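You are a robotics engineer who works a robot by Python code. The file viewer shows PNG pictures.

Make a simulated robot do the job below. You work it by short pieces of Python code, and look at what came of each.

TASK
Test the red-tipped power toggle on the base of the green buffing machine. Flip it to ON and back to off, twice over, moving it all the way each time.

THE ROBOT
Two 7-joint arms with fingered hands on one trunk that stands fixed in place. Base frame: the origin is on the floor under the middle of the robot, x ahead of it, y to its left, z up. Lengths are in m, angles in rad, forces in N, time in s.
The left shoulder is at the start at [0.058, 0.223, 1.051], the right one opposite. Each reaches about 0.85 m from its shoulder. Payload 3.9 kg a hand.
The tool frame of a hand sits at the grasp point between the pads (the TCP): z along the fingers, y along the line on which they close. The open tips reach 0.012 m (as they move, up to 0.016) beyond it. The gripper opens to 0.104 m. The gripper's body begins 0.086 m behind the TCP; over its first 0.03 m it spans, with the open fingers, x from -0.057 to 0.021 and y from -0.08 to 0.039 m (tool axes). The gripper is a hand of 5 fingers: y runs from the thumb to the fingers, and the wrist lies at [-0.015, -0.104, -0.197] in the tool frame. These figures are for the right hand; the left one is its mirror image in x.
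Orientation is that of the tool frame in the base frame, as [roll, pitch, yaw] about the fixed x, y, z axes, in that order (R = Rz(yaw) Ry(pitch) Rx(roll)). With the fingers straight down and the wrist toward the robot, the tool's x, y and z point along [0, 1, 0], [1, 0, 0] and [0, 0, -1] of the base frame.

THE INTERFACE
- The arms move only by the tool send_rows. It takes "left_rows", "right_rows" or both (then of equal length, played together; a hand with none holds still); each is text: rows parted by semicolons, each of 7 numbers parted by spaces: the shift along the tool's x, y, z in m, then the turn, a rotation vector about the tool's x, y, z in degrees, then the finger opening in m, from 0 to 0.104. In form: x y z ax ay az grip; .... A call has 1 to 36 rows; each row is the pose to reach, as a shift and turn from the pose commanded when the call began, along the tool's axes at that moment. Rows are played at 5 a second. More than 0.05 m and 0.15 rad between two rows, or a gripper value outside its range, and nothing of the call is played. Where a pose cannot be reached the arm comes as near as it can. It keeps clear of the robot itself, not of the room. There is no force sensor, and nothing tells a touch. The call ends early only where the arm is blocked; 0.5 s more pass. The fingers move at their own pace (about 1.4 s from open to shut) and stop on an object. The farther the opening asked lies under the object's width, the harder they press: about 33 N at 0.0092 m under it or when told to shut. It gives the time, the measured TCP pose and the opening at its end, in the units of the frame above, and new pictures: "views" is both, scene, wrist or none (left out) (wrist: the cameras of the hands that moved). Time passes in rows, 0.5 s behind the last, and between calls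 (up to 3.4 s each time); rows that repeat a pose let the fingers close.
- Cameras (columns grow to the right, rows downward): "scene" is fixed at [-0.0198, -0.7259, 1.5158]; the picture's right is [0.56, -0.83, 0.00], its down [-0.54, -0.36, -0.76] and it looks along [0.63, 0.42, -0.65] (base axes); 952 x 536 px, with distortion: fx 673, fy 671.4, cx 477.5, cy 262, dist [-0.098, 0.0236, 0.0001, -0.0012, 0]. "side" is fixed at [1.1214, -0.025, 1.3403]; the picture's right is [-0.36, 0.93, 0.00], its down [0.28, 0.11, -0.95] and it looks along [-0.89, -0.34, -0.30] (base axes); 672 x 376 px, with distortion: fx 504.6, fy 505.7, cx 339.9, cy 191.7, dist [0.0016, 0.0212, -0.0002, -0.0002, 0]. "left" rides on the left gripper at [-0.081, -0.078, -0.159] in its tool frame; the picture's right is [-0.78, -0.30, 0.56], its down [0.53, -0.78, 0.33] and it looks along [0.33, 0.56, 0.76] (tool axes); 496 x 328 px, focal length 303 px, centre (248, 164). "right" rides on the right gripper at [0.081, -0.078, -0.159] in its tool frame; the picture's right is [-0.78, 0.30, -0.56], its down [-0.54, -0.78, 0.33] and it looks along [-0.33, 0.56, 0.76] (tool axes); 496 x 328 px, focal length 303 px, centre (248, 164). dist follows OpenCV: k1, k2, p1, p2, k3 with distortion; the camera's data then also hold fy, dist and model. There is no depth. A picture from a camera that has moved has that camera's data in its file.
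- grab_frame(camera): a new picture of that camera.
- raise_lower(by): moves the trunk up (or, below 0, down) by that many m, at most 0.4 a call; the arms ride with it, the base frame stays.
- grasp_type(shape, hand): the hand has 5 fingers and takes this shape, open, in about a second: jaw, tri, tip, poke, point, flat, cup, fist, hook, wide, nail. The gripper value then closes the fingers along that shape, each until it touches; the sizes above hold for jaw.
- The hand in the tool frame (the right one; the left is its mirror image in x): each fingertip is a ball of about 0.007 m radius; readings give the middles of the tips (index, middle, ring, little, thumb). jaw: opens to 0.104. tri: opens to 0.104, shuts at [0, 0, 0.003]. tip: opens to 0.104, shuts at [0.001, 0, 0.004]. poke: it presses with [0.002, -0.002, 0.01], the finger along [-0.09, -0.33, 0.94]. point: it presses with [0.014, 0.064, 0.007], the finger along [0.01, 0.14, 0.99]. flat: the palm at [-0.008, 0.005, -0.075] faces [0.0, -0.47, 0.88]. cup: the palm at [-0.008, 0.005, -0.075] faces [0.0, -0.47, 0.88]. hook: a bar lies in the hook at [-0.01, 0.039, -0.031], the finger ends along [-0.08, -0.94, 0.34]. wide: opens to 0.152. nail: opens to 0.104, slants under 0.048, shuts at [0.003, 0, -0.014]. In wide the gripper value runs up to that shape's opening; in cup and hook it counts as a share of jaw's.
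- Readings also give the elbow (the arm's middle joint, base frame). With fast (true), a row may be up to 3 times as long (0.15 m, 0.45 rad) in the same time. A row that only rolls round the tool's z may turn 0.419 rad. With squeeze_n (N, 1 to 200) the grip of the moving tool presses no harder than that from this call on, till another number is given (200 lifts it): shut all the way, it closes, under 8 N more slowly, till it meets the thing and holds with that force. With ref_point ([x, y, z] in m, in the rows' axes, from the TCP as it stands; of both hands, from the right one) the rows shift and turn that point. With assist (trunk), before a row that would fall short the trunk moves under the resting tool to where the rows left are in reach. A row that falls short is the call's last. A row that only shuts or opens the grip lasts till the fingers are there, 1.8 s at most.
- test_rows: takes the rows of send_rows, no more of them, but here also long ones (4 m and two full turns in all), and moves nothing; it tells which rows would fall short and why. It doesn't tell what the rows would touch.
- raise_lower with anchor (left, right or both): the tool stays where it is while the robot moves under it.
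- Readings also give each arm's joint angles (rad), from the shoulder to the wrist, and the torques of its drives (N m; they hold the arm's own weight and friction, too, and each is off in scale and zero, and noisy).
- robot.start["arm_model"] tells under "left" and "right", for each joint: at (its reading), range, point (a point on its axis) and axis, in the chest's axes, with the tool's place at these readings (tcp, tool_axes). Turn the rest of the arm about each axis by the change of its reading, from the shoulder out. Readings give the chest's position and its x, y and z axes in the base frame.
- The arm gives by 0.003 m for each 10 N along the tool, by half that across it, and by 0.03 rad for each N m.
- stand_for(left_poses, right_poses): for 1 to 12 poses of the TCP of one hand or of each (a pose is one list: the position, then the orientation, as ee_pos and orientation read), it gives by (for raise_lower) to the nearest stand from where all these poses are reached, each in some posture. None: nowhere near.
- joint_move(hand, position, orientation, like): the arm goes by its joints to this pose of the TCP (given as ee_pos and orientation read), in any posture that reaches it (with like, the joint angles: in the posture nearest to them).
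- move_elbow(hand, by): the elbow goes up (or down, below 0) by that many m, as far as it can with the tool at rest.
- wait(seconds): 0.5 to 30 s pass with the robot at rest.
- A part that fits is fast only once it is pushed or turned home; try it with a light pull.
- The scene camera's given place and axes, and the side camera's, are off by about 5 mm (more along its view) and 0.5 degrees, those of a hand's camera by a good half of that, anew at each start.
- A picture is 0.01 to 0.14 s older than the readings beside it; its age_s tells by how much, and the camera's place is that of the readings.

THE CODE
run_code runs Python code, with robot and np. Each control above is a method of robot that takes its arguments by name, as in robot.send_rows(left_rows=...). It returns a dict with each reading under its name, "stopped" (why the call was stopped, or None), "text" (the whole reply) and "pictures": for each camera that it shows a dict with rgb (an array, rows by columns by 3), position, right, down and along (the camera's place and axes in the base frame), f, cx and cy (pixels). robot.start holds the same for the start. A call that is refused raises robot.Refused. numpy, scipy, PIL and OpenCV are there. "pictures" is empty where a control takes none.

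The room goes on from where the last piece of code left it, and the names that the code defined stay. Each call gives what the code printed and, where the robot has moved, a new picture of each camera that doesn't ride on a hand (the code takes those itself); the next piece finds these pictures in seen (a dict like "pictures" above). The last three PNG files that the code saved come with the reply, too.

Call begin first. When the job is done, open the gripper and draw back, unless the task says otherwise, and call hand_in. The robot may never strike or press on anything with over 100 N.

Request:
begin()

```text
The code runs in /workdir/runs/start0.
time_s: 0.0
left_ee_pos: [0.5463, -0.0366, 1.1036]
left_orientation: [-3.14, -0.001, 1.573]
left_finger_gap: 0.1037
left_shape: jaw
left_fingertips: [[-0.0063, 0.058, 0.0028], [0.0119, 0.0594, 0.004], [0.0281, 0.0605, -0.0003], [0.0438, 0.057, -0.0197], [0.0004, -0.0586, 0.0016]]
left_joint angles: [1.984, 0.068, -1.061, 1.344, 1.045, -1.904, 1.084]
left_joint torques: [11.83, 0.88, 7.1, 0.88, -0.83, 0.16, -0.13]
left_elbow: [0.3711, 0.228, 1.1404]
right_ee_pos: [0.3506, -0.4921, 1.0587]
right_orientation: [-3.14, 0.002, 1.573]
right_finger_gap: 0.1037
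right_shape: jaw
right_fingertips: [[0.0068, 0.0579, 0.0031], [-0.0111, 0.0585, 0.0039], [-0.0288, 0.0591, 0.0004], [-0.0426, 0.0564, -0.0197], [-0.0002, -0.0592, 0.0024]]
right_joint angles: [0.232, 1.4, 0.878, 1.913, 1.529, -1.89, 0.218]
right_joint torques: [5.44, 14.34, 4.21, -0.54, -0.18, 0.8, -0.01]
right_elbow: [0.0729, -0.5502, 1.0096]
trunk travel left (down, up): [-0.175, 0.216]
chest position: [0.02, -0.0024, 1.0561]
chest axes: [[0.9858, 0.0006, -0.1678], [-0.0002, 1.0, 0.0024], [0.1678, -0.0024, 0.9858]]
at 0 s; pictures: scene, side
```

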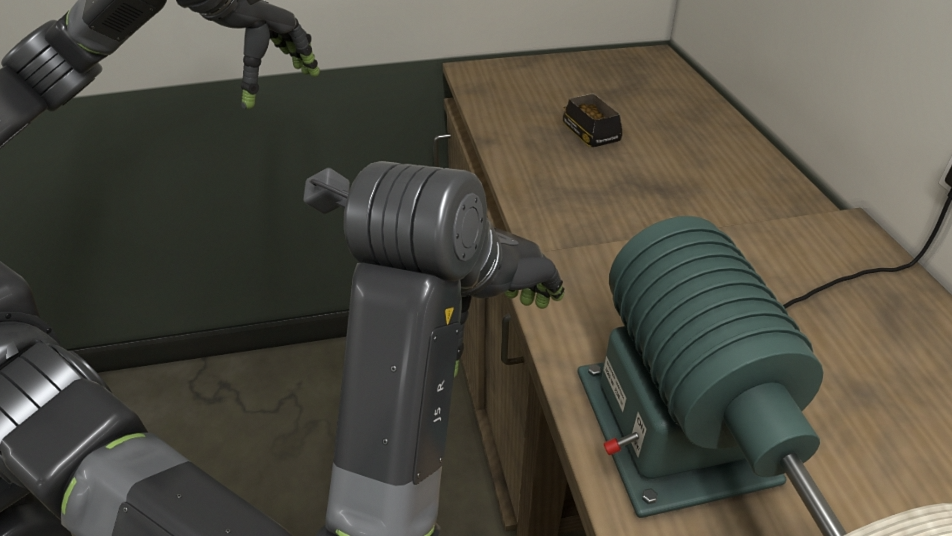

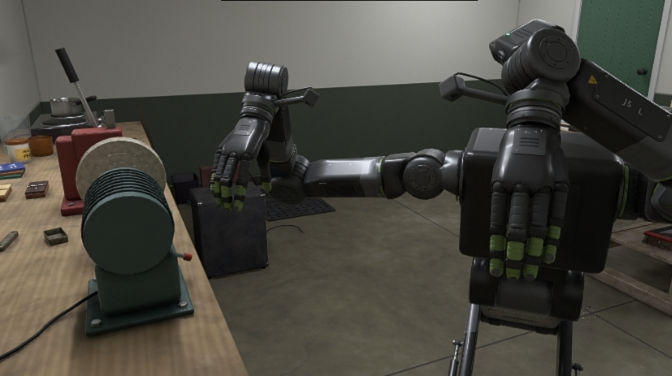

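```python
from PIL import Image
import cv2
print(robot.start.keys())
for c in ['scene','side','left','right']:
    r=robot.grab_frame(camera=c)
    p=r['pictures'][c]
    print(c,{k:v for k,v in p.items() if k!='rgb'})
    globals()['p_'+c]=p
Image.fromarray(p_scene['rgb']).crop((560,330,720,530)).resize((960,1200),Image.BICUBIC).save('a.png')
Image.fromarray(p_side['rgb']).crop((130,210,230,330)).resize((1000,1200),Image.BICUBIC).save('b.png')
Image.fromarray(np.hstack([p_left['rgb'],p_right['rgb']])).resize((1984,656),Image.BICUBIC).save('c.png')
print(robot.start['arm_model'])
```

```text
dict_keys(['stopped', 'text', 'time_s', 'left_ee_pos', 'left_orientation', 'left_finger_gap', 'left_shape', 'left_fingertips', 'left_joint angles', 'left_joint torques', 'left_elbow', 'right_ee_pos', 'right_orientation', 'right_finger_gap', 'right_shape', 'right_fingertips', 'right_joint angles', 'right_joint torques', 'right_elbow', 'trunk travel left (down, up)', 'chest position', 'chest axes', 'pictures', 'arm_model'])
scene {'position': array([-0.0198, -0.7259,  1.5158]), 'right': array([ 0.5569, -0.8305,  0.    ]), 'down': array([-0.5385, -0.3611, -0.7613]), 'along': array([ 0.6323,  0.424 , -0.6484]), 'f': 673.0, 'cx': 477.5, 'cy': 262.0, 'fy': 671.4, 'dist': array([-0.098 ,  0.0236,  0.0001, -0.0012,  0.    ]), 'model': 'radial', 'age_s': 0.07}
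side {'position': array([ 1.1214, -0.025 ,  1.3403]), 'right': array([-0.3569,  0.9341,  0.    ]), 'down': array([ 0.2776,  0.1061, -0.9548]), 'along': array([-0.8919, -0.3408, -0.2972]), 'f': 504.6, 'cx': 339.9, 'cy': 191.7, 'fy': 505.7, 'dist': array([ 0.0016,  0.0212, -0.0002, -0.0002,  0.    ]), 'model': 'radial', 'age_s': 0.093}
left {'position': array([ 0.4689, -0.1182,  1.2643]), 'right': array([-0.2954, -0.7759, -0.5573]), 'down': array([-0.7779,  0.534 , -0.3312]), 'along': array([ 0.5546,  0.3357, -0.7614]), 'f': 302.6, 'cx': 248.0, 'cy': 164.0, 'age_s': 0.039}
right {'position': array([ 0.2718, -0.4125,  1.2184]), 'right': array([ 0.2974, -0.7761,  0.5559]), 'down': array([-0.7769, -0.5352, -0.3315]), 'along': array([ 0.5549, -0.3333, -0.7622]), 'f': 302.6, 'cx': 248.0, 'cy': 164.0, 'age_s': 0.039}
{'left': {'at': [1.98444, 0.06754, -1.06186, 1.34408, 1.04598, -1.90433, 1.08402], 'range': [[-1.15192, 2.96706], [-0.40143, 2.56563], [-2.56563, 2.56563], [0.03491, 2.51327], [-2.86234, 2.86234], [-2.00713, 2.00713], [-3.00197, 3.00197]], 'point': [[0.0386, 0.1561, 0.0001], [0.0386, 0.2256, -0.0001], [0.1284, 0.2323, 0.0394], [0.3349, 0.2305, 0.1411], [0.3598, 0.1552, 0.2], [0.3733, -0.016, 0.3131], [0.4133, -0.0161, 0.2754]], 'axis': [[-0.0004, -1.0, 0.0024], [-0.4031, 0.0024, 0.9151], [-0.9131, -0.0681, -0.4021], [0.382, -0.4881, -0.7847], [-0.0661, 0.8325, -0.55], [-0.6063, -0.4713, -0.6405], [-0.7272, 0.0025, 0.6864]], 'slides': [False, False, False, False, False, False, False], 'tcp': [0.5094, -0.0317, 0.1362], 'tool_axes': [[-0.0009, 1.0, -0.0046], [0.9858, 0.0017, 0.1676], [0.1676, -0.0044, -0.9858]]}, 'right': {'at': [0.23213, 1.40028, 0.8772, 1.91271, 1.52891, -1.89037, 0.21869], 'range': [[-1.15192, 2.96706], [-0.40143, 2.56563], [-2.56563, 2.56563], [0.03491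, 2.51327], [-2.86234, 2.86234], [-2.00713, 2.00713], [-3.00197, 3.00197]], 'point': [[0.0385, -0.151, 0.0008], [0.0385, -0.2205, 0.001], [0.0423, -0.3174, -0.015], [0.0601, -0.5461, -0.0346], [0.1033, -0.5452, 0.0542], [0.1872, -0.5021, 0.237], [0.2272, -0.5023, 0.1992]], 'axis': [[-0.0004, -1.0, 0.0024], [-0.9729, -0.0002, -0.2312], [0.0388, -0.9859, -0.1628], [-0.8938, -0.1071, 0.4354], [0.4078, 0.2095, 0.8887], [0.1488, -0.9756, 0.1617], [0.7271, -0.0028, -0.6866]], 'slides': [False, False, False, False, False, False, False], 'tcp': [0.3232, -0.4879, 0.0599], 'tool_axes': [[0.0001, 1.0, -0.004], [0.9859, 0.0006, 0.1675], [0.1675, -0.004, -0.9859]]}}
at 0 s; pictures: a.png, b.png, c.png
```

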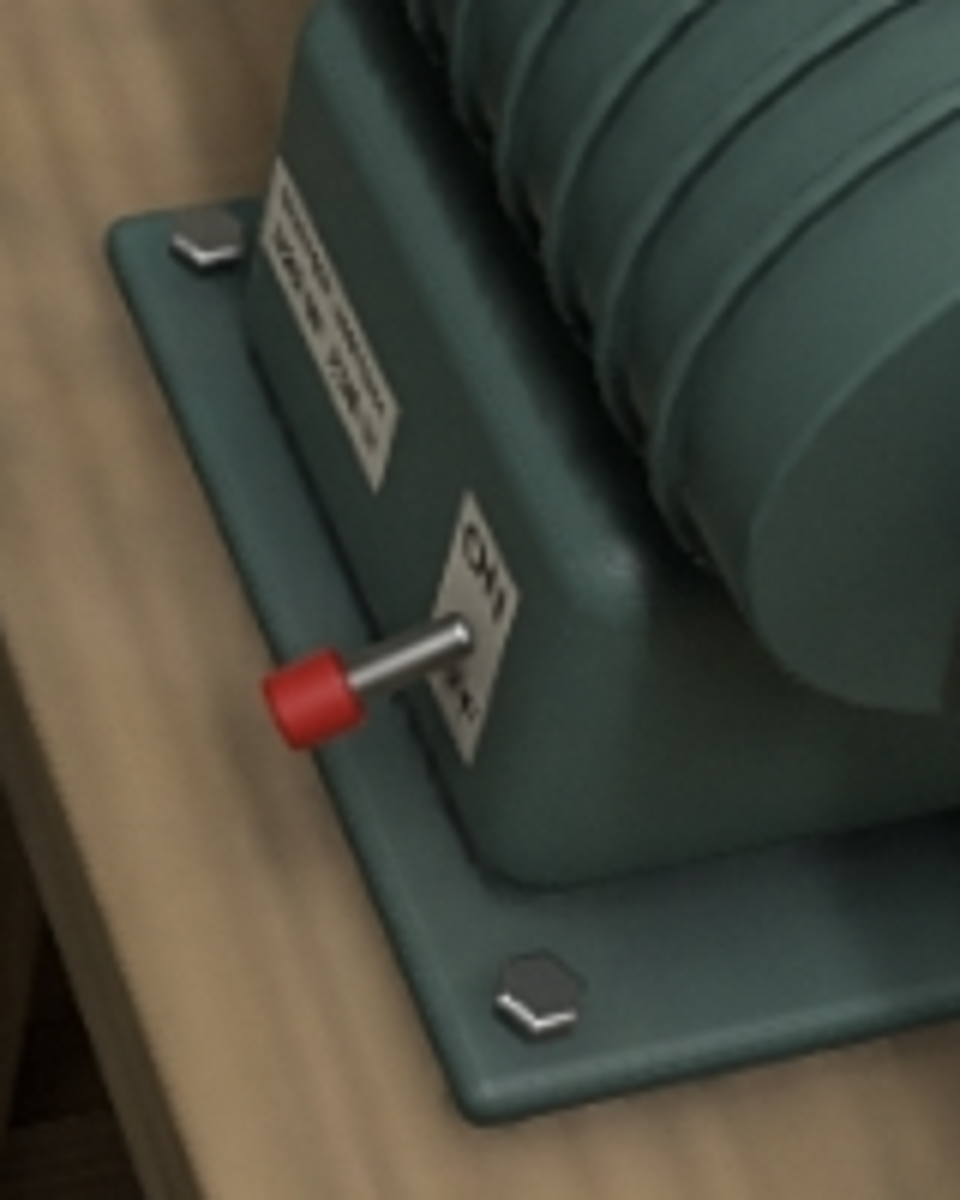

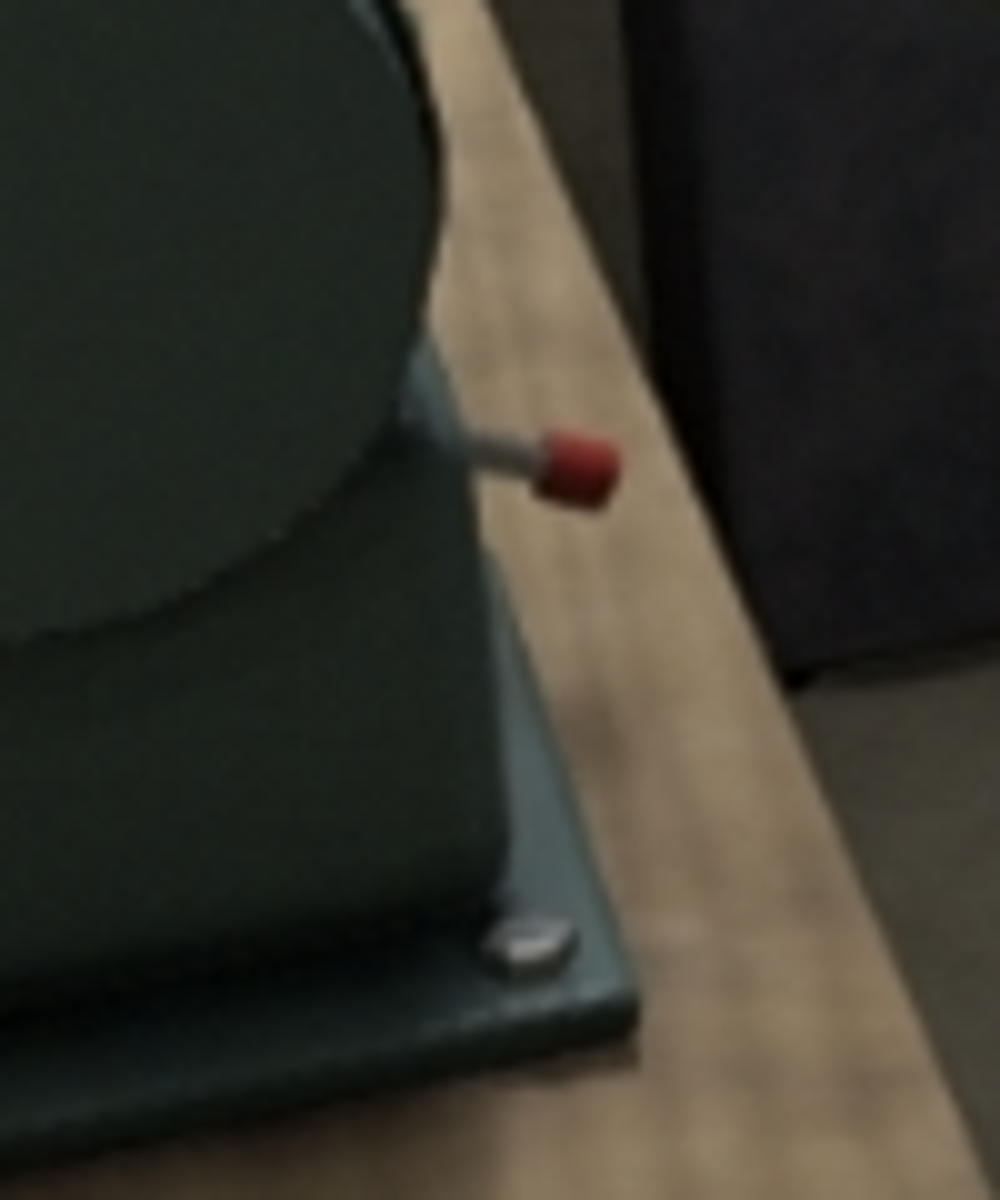

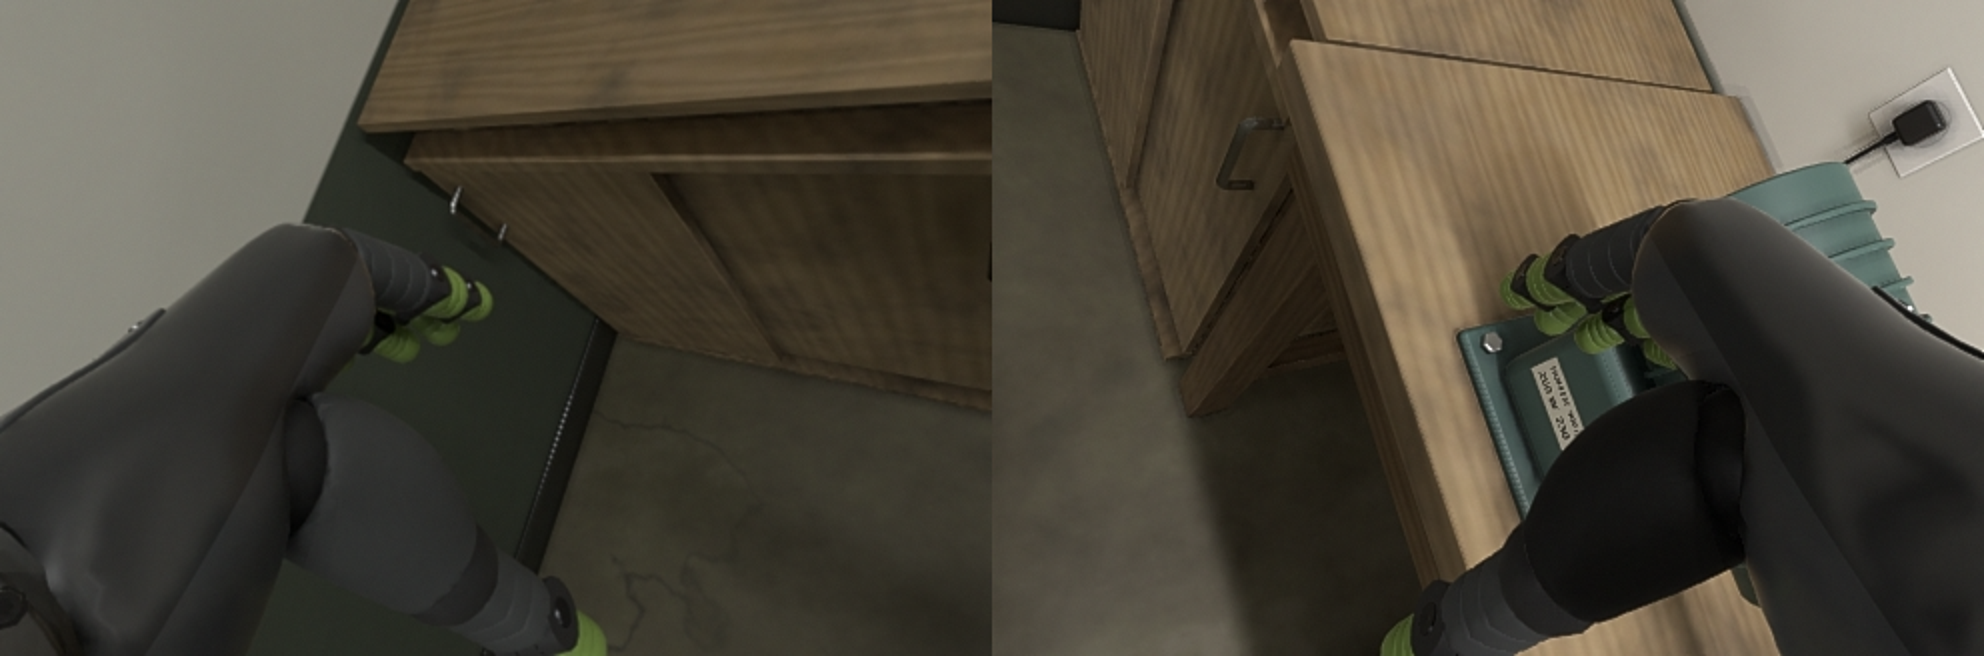

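```python
from scipy.spatial.transform import Rotation as Rot
def ray(p,u,v):
    f=p['f'];fy=p.get('fy',f)
    K=np.array([[f,0,p['cx']],[0,fy,p['cy']],[0,0,1.]])
    d=p.get('dist',None)
    if d is None: x,y=(u-p['cx'])/f,(v-p['cy'])/fy
    else: x,y=cv2.undistortPoints(np.array([[[u,v]]],float),K,np.array(d,float))[0,0]
    r=x*np.array(p['right'])+y*np.array(p['down'])+np.array(p['along'])
    return np.array(p['position']),r/np.linalg.norm(r)
def proj(p,X):
    X=np.array(X,float)-p['position']
    c=np.array([X@p['right'],X@p['down'],X@p['along']])
    x,y=c[0]/c[2],c[1]/c[2]
    d=p.get('dist',None)
    if d is not None:
        k1,k2,p1,p2,k3=d; r2=x*x+y*y; s=1+k1*r2+k2*r2*r2+k3*r2**3
        x,y=x*s+2*p1*x*y+p2*(r2+2*x*x), y*s+p1*(r2+2*y*y)+2*p2*x*y
    return np.array([p['f']*x+p['cx'],p.get('fy',p['f'])*y+p['cy']])
def tri(*obs):
    A=np.zeros((3,3));b=np.zeros(3);rs=[]
    for p,u,v in obs:
        o,r=ray(p,u,v);M=np.eye(3)-np.outer(r,r);A+=M;b+=M@o;rs.append((o,r))
    X=np.linalg.solve(A,b)
    return X,[round(float(np.linalg.norm(np.cross(X-o,r))),4) for o,r in rs]
def onz(p,u,v,z):
    o,r=ray(p,u,v);return o+r*(z-o[2])/r[2]
np.set_printoptions(precision=4,suppress=True)
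print('tip',tri((p_scene,612,446.2),(p_side,187.4,256.6)))
print('bolt far',tri((p_scene,594.3,369),(p_side,182.6,303.3),(p_right,(1492-992)/2,343/2)))
print('bolt far',tri((p_scene,594.3,369),(p_side,182.6,303.3)))
print('corner',tri((p_scene,578,367),(p_side,193,309)))
b=tri((p_scene,594.3,369),(p_side,182.6,303.3))[0]
print('bolt near',onz(p_scene,649.5,494,b[2]))
```

```text
tip (array([ 0.3876, -0.6207,  0.929 ]), [0.0014, 0.0014])
bolt far (array([ 0.4943, -0.5537,  0.9006]), [0.0043, 0.0024, 0.0042])
bolt far (array([ 0.4963, -0.5507,  0.8995]), [0.0022, 0.0022])
corner (array([ 0.4948, -0.5308,  0.8919]), [0.0026, 0.0026])
bolt near [ 0.3755 -0.6718  0.8995]
at 0 s; pictures: none, as the robot has not moved
```

```python
D=np.array([1,-1,0])/np.sqrt(2);L=np.array([1,1,0])/np.sqrt(2);Z=np.array([0,0,1.])
T0=np.array([0.3876,-0.6207,0.0])
def m(X): X=np.array(X)-T0; return np.array([X@D,X@L,X[2]])
def w(a): return T0+a[0]*D+a[1]*L+a[2]*Z
def onl(p,u,v,l):
    o,r=ray(p,u,v);return o+r*(l-(o-T0)@L)/(r@L)
def ond(p,u,v,d):
    o,r=ray(p,u,v);return o+r*(d-(o-T0)@D)/(r@D)
print('root scene',m(onl(p_scene,637,435.6,0)))
print('cap back',m(onl(p_scene,618,444,0)), 'cap front',m(onl(p_scene,606.5,448.5,0)))
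for uv in [(176,254.3),(183,256),(191.5,257.5)]: print('side',m(onl(p_side,*uv,0)))
for z in (0.88,0.885):
    print('edge scene',[m(onz(p_scene,*uv,z)) for uv in [(590,530),(540,380),(520,325)]])
    print('edge side',[m(onz(p_side,*uv,z)) for uv in [(230,329),(184.5,224),(249,375)]])
print('base plate corners',m(onz(p_scene,578,368,0.893)),m(onz(p_scene,638,514,0.893)),m(onz(p_scene,785,481,0.893)), m(onz(p_side,193,309.5,0.893)), m(onz(p_side,85,329,0.893)))
print('motor end in side', [m(onl(p_side,*uv,0.12)) for uv in [(82,232),(174,228),(128,274),(128,192)]])
print('motor end in scene', [m(onl(p_scene,*uv,-0.035)) for uv in [(685,420),(822,375),(715,447),(770,355)]])
print('label',[m(ond(p_scene,*uv,0.032)) for uv in [(638.3,412),(646.5,429),(638.5,457),(630,440)]])
print(m(robot.start['right_ee_pos']),m([0.058,-0.223,1.051]))
Image.fromarray(p_side['rgb']).crop((50,110,280,376)).resize((920,1064),Image.BICUBIC).save('b.png')
Image.fromarray(p_scene['rgb']).crop((480,190,952,536)).resize((1416,1038),Image.BICUBIC).save('a.png')
```

```text
root scene [0.024  0.     0.9403]
cap back [0.0047 0.     0.9312] cap front [-0.0071  0.      0.9268]
side [ 0.0217 -0.      0.938 ]
side [ 0.0093 -0.      0.9321]
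side [-0.0061  0.      0.9261]
edge scene [array([-0.0387, -0.0603,  0.88  ]), array([-0.0377,  0.1384,  0.88  ]), array([-0.0392,  0.2336,  0.88  ])]
edge side [array([-0.0331,  0.2063,  0.88  ]), array([-0.0321, -0.3193,  0.88  ]), array([-0.0322,  0.3339,  0.88  ])]
edge scene [array([-0.0401, -0.0627,  0.885 ]), array([-0.0391,  0.1345,  0.885 ]), array([-0.0406,  0.2289,  0.885 ])]
edge side [array([-0.0317,  0.2143,  0.885 ]), array([-0.0307, -0.3056,  0.885 ]), array([-0.0308,  0.3405,  0.885 ])]
base plate corners [0.0087 0.1371 0.893 ] [ 0.0104 -0.0601  0.893 ] [ 0.1775 -0.0586  0.893 ] [0.0151 0.1417 0.893 ] [0.1805 0.1322 0.893 ]
motor end in side [array([0.1639, 0.12  , 1.0511]), array([0.0303, 0.12  , 1.0362]), array([0.1082, 0.12  , 0.9688]), array([0.0924, 0.12  , 1.1061])]
motor end in scene [array([ 0.0466, -0.035 ,  1.0069]), array([ 0.1803, -0.035 ,  1.0378]), array([ 0.0923, -0.035 ,  0.949 ]), array([ 0.1106, -0.035 ,  1.0821])]
label [array([0.032 , 0.0215, 0.9498]), array([ 0.032 , -0.0011,  0.9508]), array([ 0.032 , -0.0013,  0.9007]), array([0.032 , 0.0231, 0.8975])]
[-0.1171  0.0648  1.0587] [-0.5143  0.0482  1.051 ]
at 0 s; pictures: b.png, a.png
```

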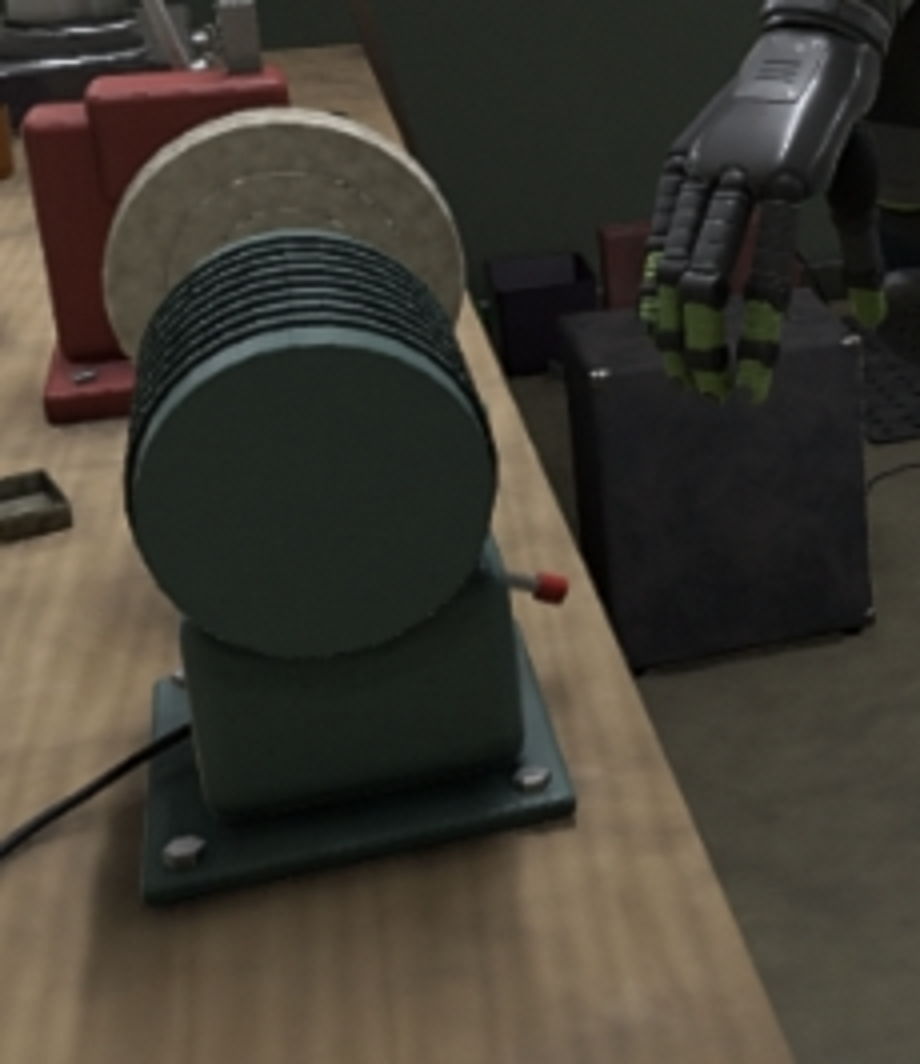

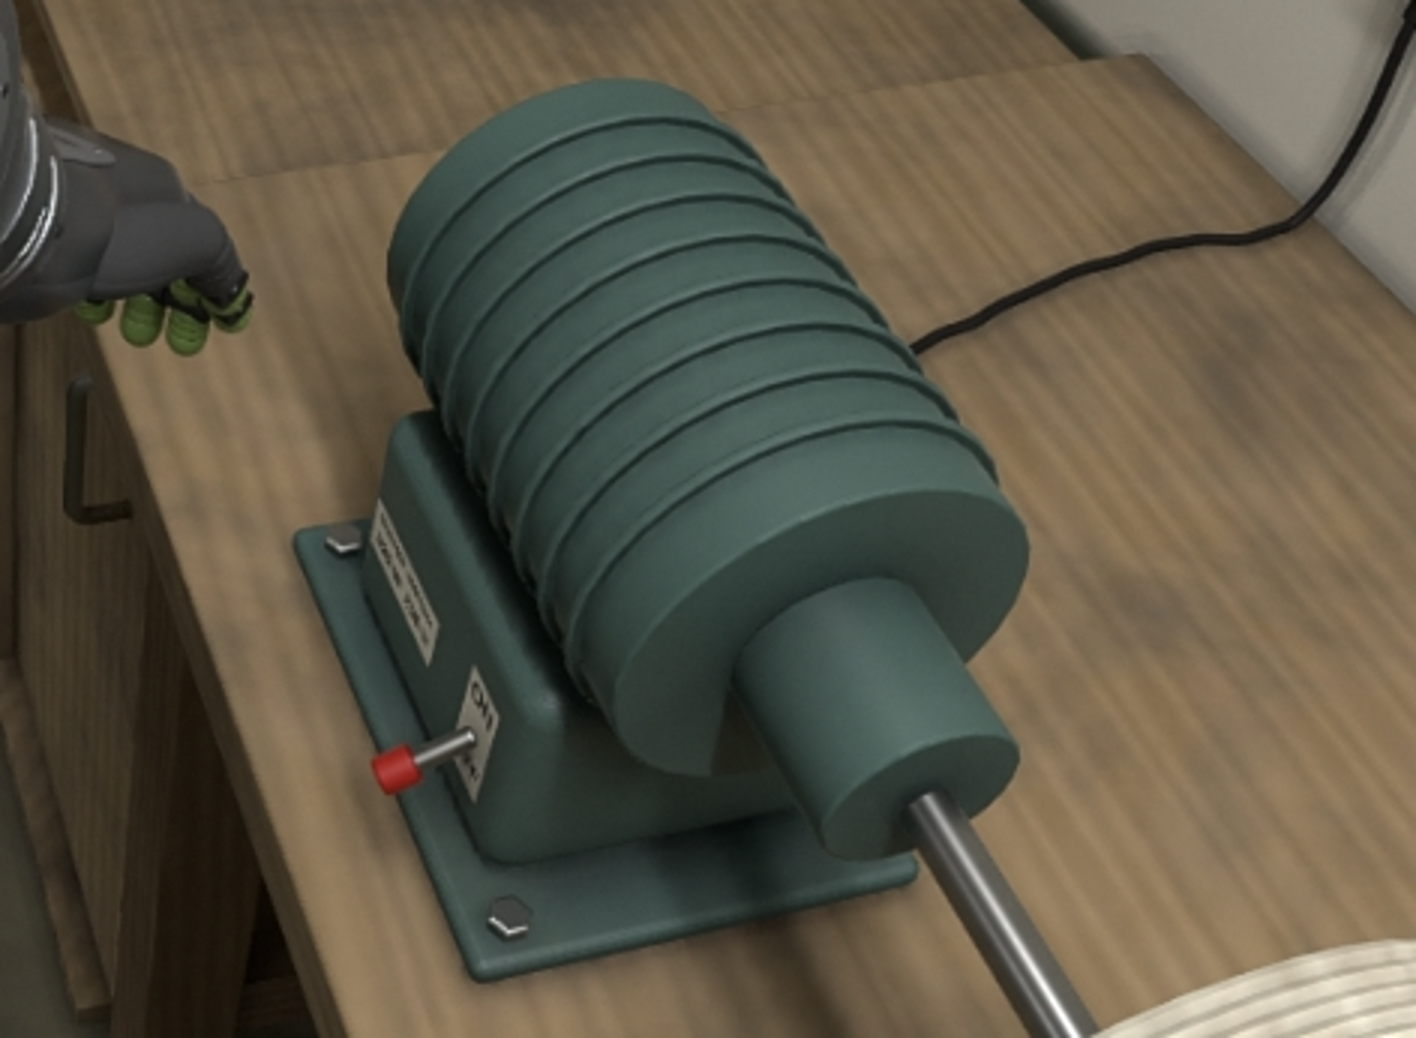

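```python
r=robot.grasp_type(shape='poke',hand='right')
print(r['text'])
def shot(cams=('scene','side','right')):
    return {c:robot.grab_frame(camera=c)['pictures'][c] for c in cams}
P=shot()
Image.fromarray(P['side']['rgb']).crop((170,40,350,240)).resize((900,1000),Image.BICUBIC).save('b.png')
Image.fromarray(P['right']['rgb']).resize((992,656),Image.BICUBIC).save('c.png')
```

```text
time_s: 1.6
left_ee_pos: [0.546, -0.0377, 1.1032]
left_orientation: [-3.14, -0.003, 1.573]
left_finger_gap: 0.1037
left_shape: jaw
left_fingertips: [[-0.0063, 0.058, 0.0028], [0.0119, 0.0594, 0.004], [0.0281, 0.0605, -0.0003], [0.0438, 0.057, -0.0197], [0.0004, -0.0586, 0.0016]]
left_joint angles: [1.984, 0.066, -1.063, 1.342, 1.045, -1.906, 1.084]
left_joint torques: [11.42, 0.77, 7.04, 0.85, -0.81, 0.16, -0.1]
left_elbow: [0.3725, 0.2254, 1.1398]
right_ee_pos: [0.3508, -0.492, 1.0589]
right_orientation: [-3.14, 0.0, 1.573]
right_finger_gap: 0.0003
right_shape: poke
right_fingertips: [[0.0005, 0.0062, 0.0052], [-0.0087, -0.0032, -0.0456], [-0.0246, -0.007, -0.0529], [-0.0383, -0.0092, -0.0577], [0.0104, 0.0006, -0.0393]]
right_joint angles: [0.232, 1.401, 0.876, 1.911, 1.531, -1.888, 0.22]
right_joint torques: [5.31, 14.18, 3.87, -0.57, -0.13, 0.8, 0.0]
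right_elbow: [0.0726, -0.5498, 1.0135]
trunk travel left (down, up): [-0.175, 0.216]
chest position: [0.02, -0.0025, 1.0562]
chest axes: [[0.9858, 0.0004, -0.1677], [0.0, 1.0, 0.0024], [0.1677, -0.0024, 0.9858]]
at 2 s; pictures: scene, side, b.png, c.png
```

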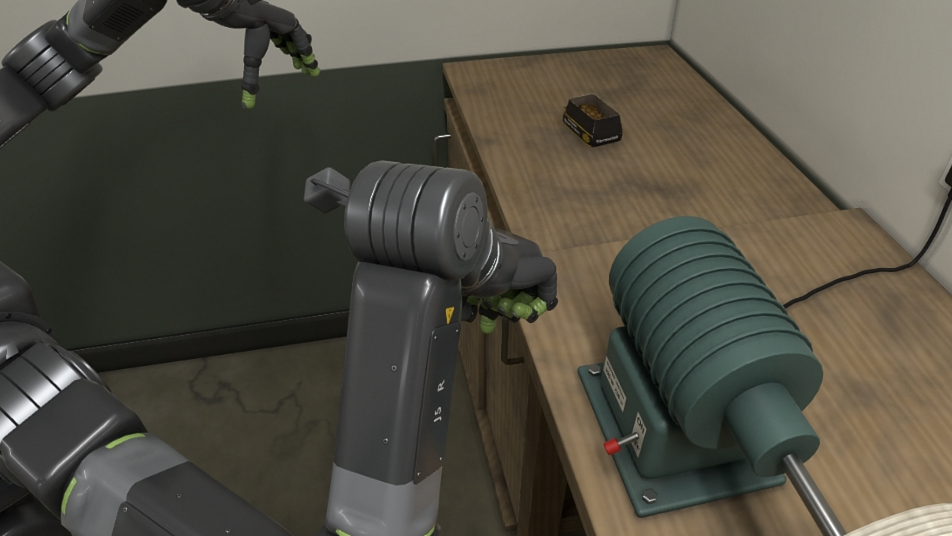

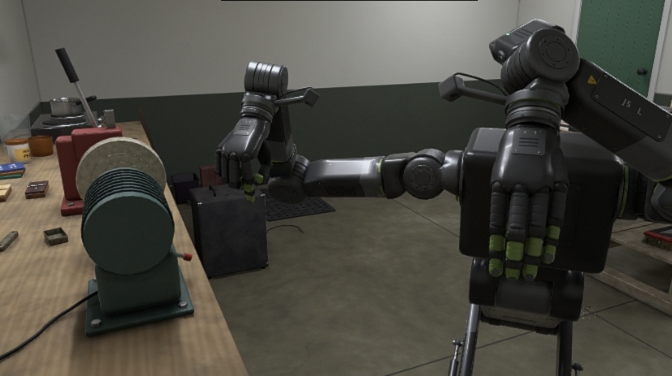

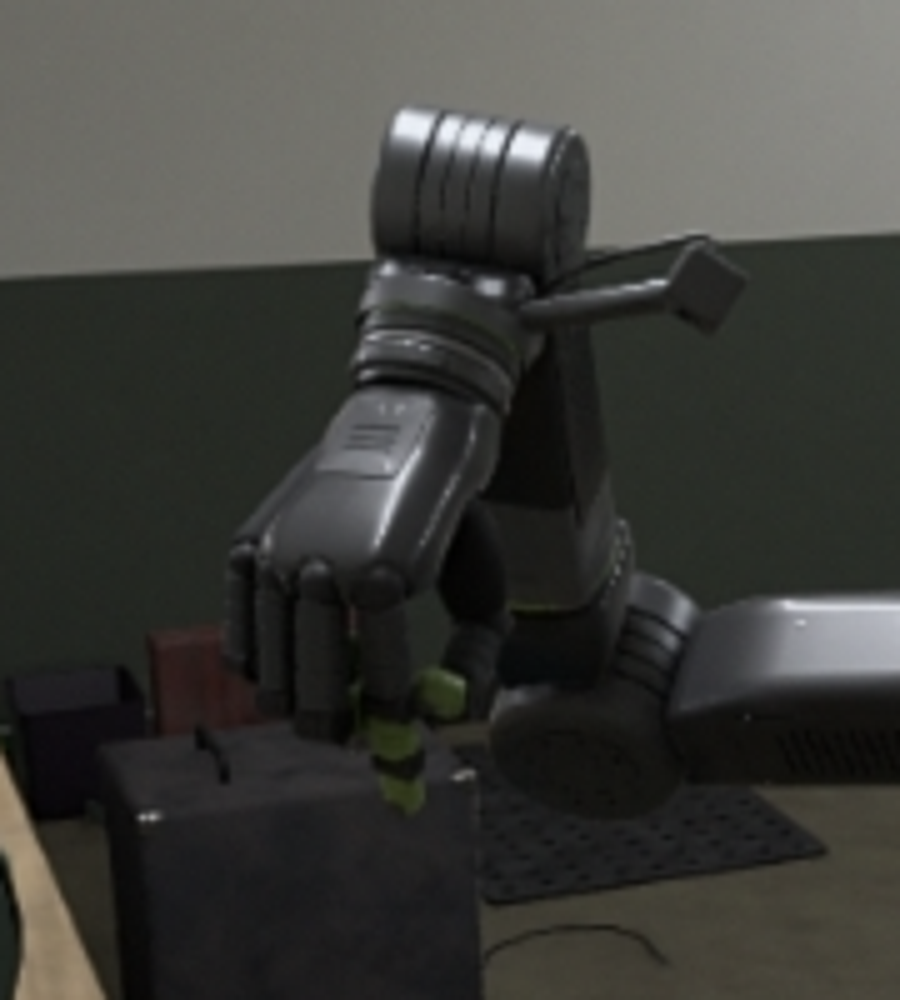

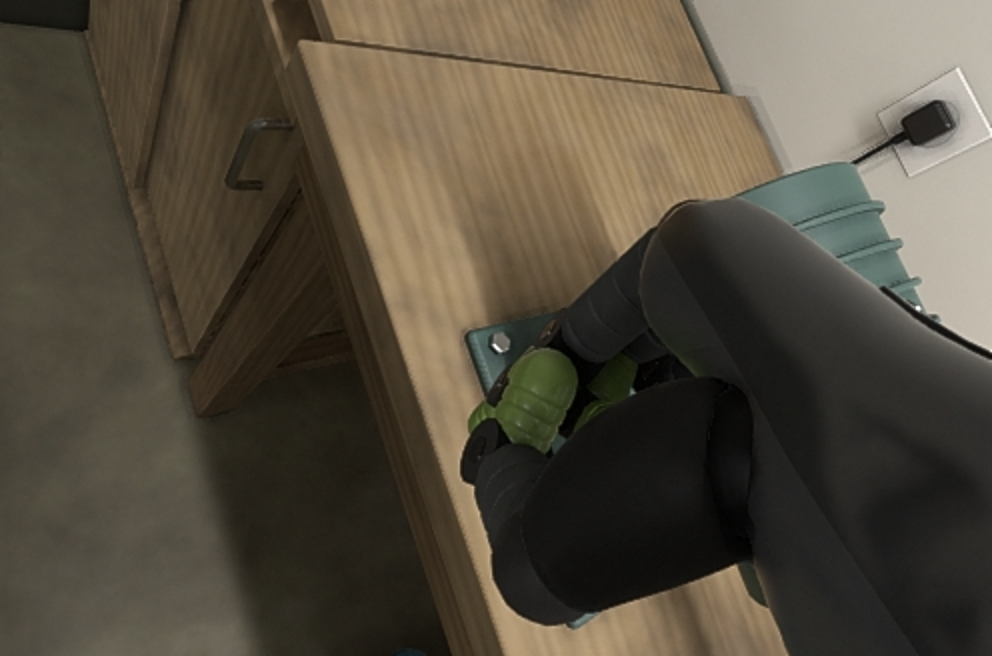

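```python
def RM(o): return Rot.from_euler('xyz',o).as_matrix()
def Rw(a,p,roll=0):
    a,p=np.radians([a,p])
    z=np.cos(p)*(np.cos(a)*D-np.sin(a)*L)-np.sin(p)*Z
    y=np.sin(a)*D+np.cos(a)*L
    return np.column_stack([np.cross(y,z),y,z])@Rot.from_euler('z',roll,degrees=True).as_matrix()
cmd=[np.array(r['right_ee_pos']),RM(r['right_orientation'])]
def rows_to(wps,step=0.02,astep=0.1,grip=0.0):
    p0,R0=cmd; out=[]; pp,Rp=p0,R0
    for p,R in wps:
        rv=Rot.from_matrix(Rp.T@R).as_rotvec()
        n=max(1,int(np.ceil(np.linalg.norm(p-pp)/step-1e-6)),int(np.ceil(np.linalg.norm(rv)/astep-1e-6)))
        for i in range(1,n+1):
            pi=pp+(p-pp)*i/n; Ri=Rp@Rot.from_rotvec(rv*i/n).as_matrix()
            out.append(np.r_[R0.T@(pi-p0),np.degrees(Rot.from_matrix(R0.T@Ri).as_rotvec()),grip])
        pp,Rp=p,R
    return '; '.join(' '.join('%.5f'%v for v in o) for o in out),len(out)
for a,p in [(20,15),(0,15),(20,25)]:
    R=Rw(a,p)
    s,n=rows_to([(w([-0.08,0.02,1.0]),R),(w([-0.05,0,0.912]),R),(w([0,0,0.912]),R),(w([0,0,0.97]),R)],0.03,0.12)
    print(a,p,n,robot.test_rows(right_rows=s)['text'])
```

```text
20 15 20 right hand would fall short: row 12 (row 12: joint 4 at its end (1 is at the shoulder); short by 0.003 m and 0.052 rad; another posture of the arm reaches the last pose; with assist the robot looks for a place from which the rows are in reach)
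right fingertips at the last pose, as now bent (base frame): [[0.393, -0.622, 0.969], [0.365, -0.585, 0.991], [0.361, -0.584, 1.008], [0.358, -0.583, 1.023], [0.369, -0.584, 0.97]]
0 15 21 every row is in reach
right fingertips at the last pose, as now bent (base frame): [[0.393, -0.62, 0.969], [0.354, -0.594, 0.991], [0.349, -0.595, 1.008], [0.346, -0.594, 1.023], [0.357, -0.591, 0.97]]
20 25 19 every row is in reach
right fingertips at the last pose, as now bent (base frame): [[0.392, -0.622, 0.968], [0.367, -0.588, 0.998], [0.364, -0.59, 1.015], [0.362, -0.591, 1.03], [0.369, -0.584, 0.977]]
at 2 s; pictures: scene, side
```

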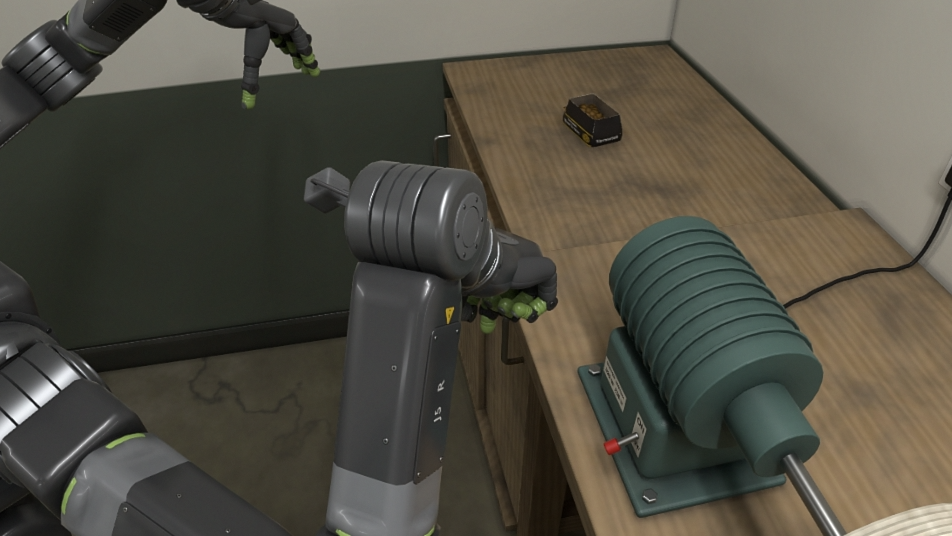

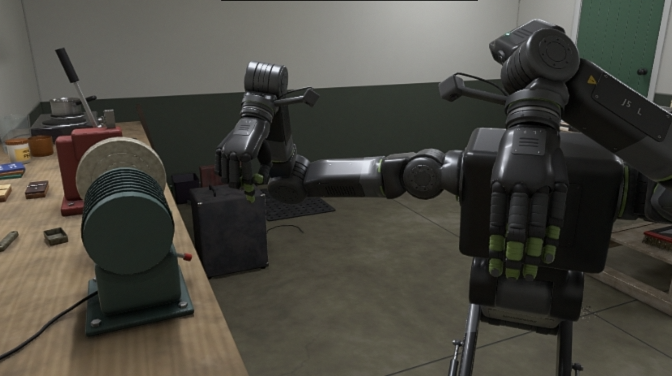

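```python
RW=Rw(10,18)
last={}
def go(wps,step=0.02,astep=0.1,hold=0,test=False):
    s,n=rows_to(wps,step,astep)
    if hold: s+=('; '+s.split('; ')[-1])*hold
    if test:
        t=robot.test_rows(right_rows=s)['text']; print(t)
        if 'every row is in reach' not in t: return None
    r=robot.send_rows(right_rows=s,views='none')
    cmd[0],cmd[1]=wps[-1][0].copy(),wps[-1][1].copy()
    last['r']=r
    R=RM(r['right_orientation']);p=np.array(r['right_ee_pos'])
    print('n',n,'stopped',r['stopped'],'t',r['time_s'],'tcp',m(p),'cmd',m(cmd[0]),'ang err',np.degrees(Rot.from_matrix(cmd[1].T@R).as_rotvec()).round(2))
    print('  tip',m(p+R@np.array(r['right_fingertips'][0])),'tool',r['right_fingertips'][0],'tau',r['right_joint torques'])
    return r
r=go([(w([-0.055,0,0.99]),RW)],0.02,0.09,test=True)
print(r['text'])
P=shot()
Image.fromarray(P['right']['rgb']).resize((992,656),Image.BICUBIC).save('c.png')
```

```text
every row is in reach
right fingertips at the last pose, as now bent (base frame): [[0.354, -0.582, 0.988], [0.321, -0.551, 1.013], [0.317, -0.551, 1.031], [0.314, -0.551, 1.045], [0.324, -0.548, 0.992]]
n 16 stopped None t 5.9 tcp [-0.056  -0.001   0.9912] cmd [-0.055 -0.     0.99 ] ang err [0.08 0.15 0.24]
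  tip [-0.0536  0.0004  0.9888] tool [0.0016, 0.0018, 0.0027] tau [2.58, 11.33, 2.63, 2.39, 0.01, 1.05, 0.1]
time_s: 5.9
left_ee_pos: [0.5459, -0.0377, 1.1032]
left_orientation: [-3.14, -0.003, 1.573]
left_finger_gap: 0.1037
left_shape: jaw
left_fingertips: [[-0.0063, 0.058, 0.0028], [0.0119, 0.0594, 0.004], [0.0281, 0.0605, -0.0003], [0.0438, 0.057, -0.0197], [0.0004, -0.0586, 0.0016]]
left_joint angles: [1.984, 0.065, -1.063, 1.34, 1.045, -1.904, 1.084]
left_joint torques: [11.52, 0.76, 6.98, 0.76, -0.82, 0.14, -0.13]
left_elbow: [0.3725, 0.2254, 1.1398]
right_ee_pos: [0.3473, -0.5818, 0.9912]
right_orientation: [3.13, 1.254, 2.168]
right_finger_gap: 0.0003
right_shape: poke
right_fingertips: [[0.0016, 0.0018, 0.0027], [-0.0088, -0.0043, -0.0468], [-0.0253, -0.0066, -0.0548], [-0.0374, -0.0091, -0.0617], [0.0054, -0.0028, -0.0408]]
right_joint angles: [-0.026, 0.648, 1.194, 2.34, 1.005, -1.342, -1.356]
right_joint torques: [2.58, 11.33, 2.63, 2.39, 0.01, 1.05, 0.1]
right_elbow: [0.0195, -0.436, 0.8055]
right joints allow a turn about the tool's z of: [1.745, -1.92]
trunk travel left (down, up): [-0.175, 0.216]
chest position: [0.0196, -0.0021, 1.0562]
chest axes: [[0.9859, 0.0003, -0.1674], [0.0, 1.0, 0.002], [0.1674, -0.002, 0.9859]]
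at 6 s; pictures: scene, side, c.png
```

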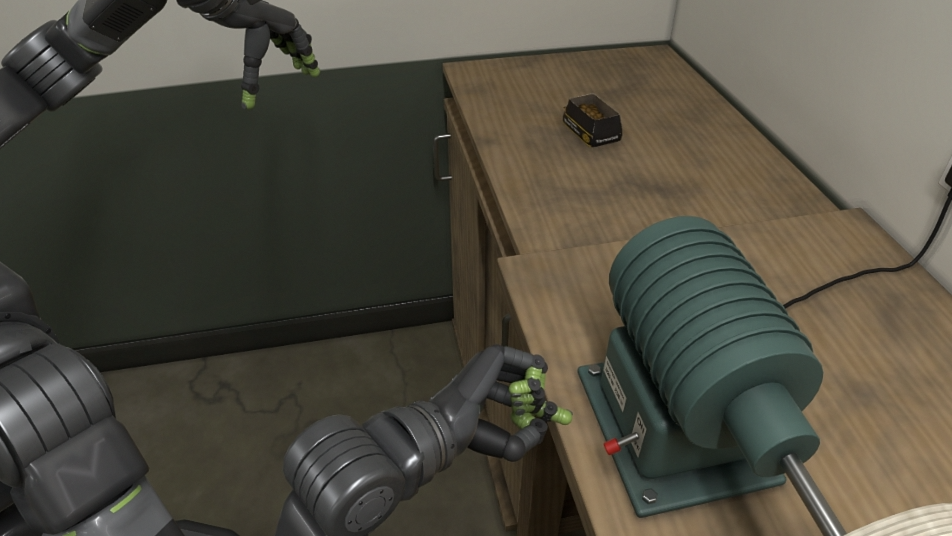

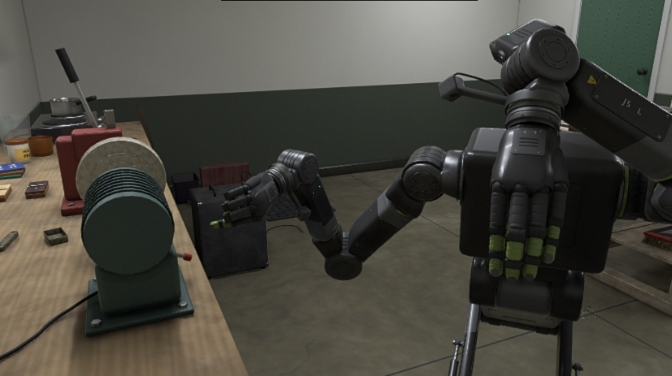

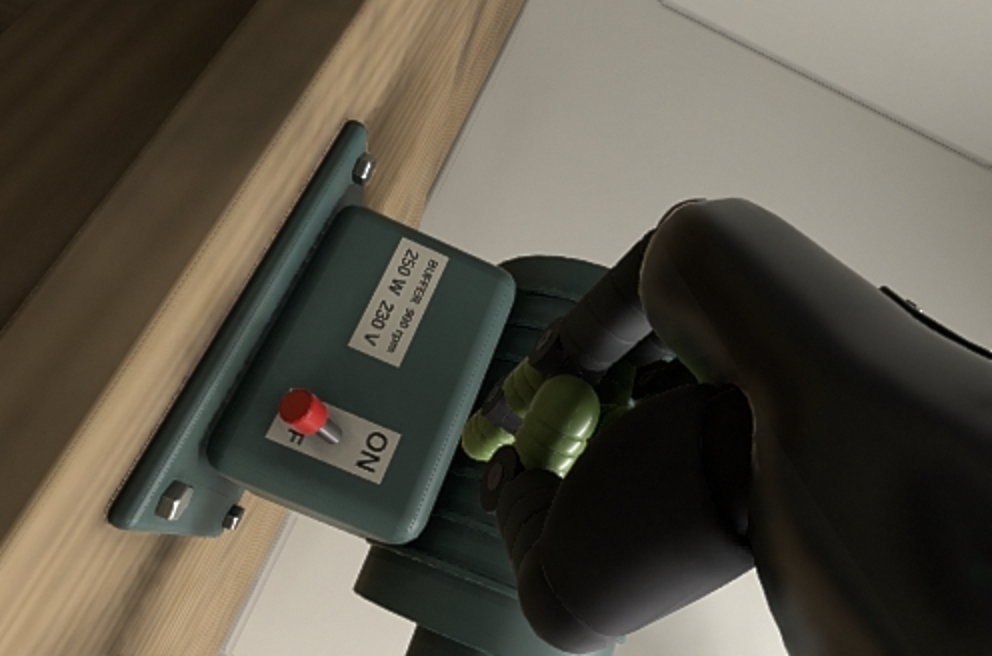

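```python
def tipw(r=None):
    r=r or last['r']; return np.array(r['right_ee_pos'])+RM(r['right_orientation'])@np.array(r['right_fingertips'][0])
def red(p,c,rad=40):
    u,v=proj(p,c); im=p['rgb'].astype(float)
    yy,xx=np.mgrid[:im.shape[0],:im.shape[1]]
    mk=(im[...,0]>2.1*im[...,1])&(im[...,0]>2.0*im[...,2])&(im[...,0]>45)&((xx-u)**2+(yy-v)**2<rad**2)
    if mk.sum()==0: return None
    return np.array([xx[mk].mean(),yy[mk].mean(),mk.sum()])
def panel(P,name='a.png',marks=(),cen=None):
    cen=w([-0.01,0,0.94]) if cen is None else cen
    ims=[]
    for c,h in (('scene',60),('side',35),('right',90)):
        p=P[c];u,v=np.round(proj(p,cen)).astype(int);k=660/(2*h)
        im=np.array(Image.fromarray(p['rgb']).crop((u-h,v-h,u+h,v+h)).resize((660,660),Image.BICUBIC))
        if c=='side': im=(255*(im/255.)**0.7).astype(np.uint8)
        for X in marks:
            q=(proj(p,X)-[u-h,v-h]+0.5)*k
            cv2.drawMarker(im,(int(q[0]),int(q[1])),(0,255,255),cv2.MARKER_CROSS,14,1)
        ims.append(im)
    Image.fromarray(np.hstack(ims)).save(name)
cap=w([0,0,0.929])
o={c:red(P[c],cap,{'scene':25,'side':14,'right':40}[c]) for c in P};print(o)
for cs in (('scene','side'),('scene','right'),('side','right'),('scene','side','right')):
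    X,e=tri(*[(P[c],*o[c][:2]) for c in cs]);print(cs,m(X),e)
X,e=tri((P['scene'],637,435.6),(P['right'],333/2,433/2));print('root',m(X),e)
panel(P,'a.png',[tipw()],tipw())
panel(P,'b.png',[cap,w([0.025,0,0.94])])
P_off0=P
```

```text
{'scene': array([611.5517, 446.3678, 174.    ]), 'side': array([187.8095, 256.4286,  21.    ]), 'right': array([151.4297, 205.3316, 377.    ])}
('scene', 'side') [-0.0007 -0.0001  0.9291] [0.0012, 0.0012]
('scene', 'right') [-0.0023 -0.0028  0.9294] [0.0022, 0.0022]
('side', 'right') [ 0.0001 -0.0042  0.9278] [0.0001, 0.0001]
('scene', 'side', 'right') [-0.0008 -0.0023  0.9287] [0.0026, 0.0011, 0.0021]
root [ 0.0235 -0.0025  0.941 ] [0.0018, 0.0018]
at 6 s; pictures: a.png, b.png
```

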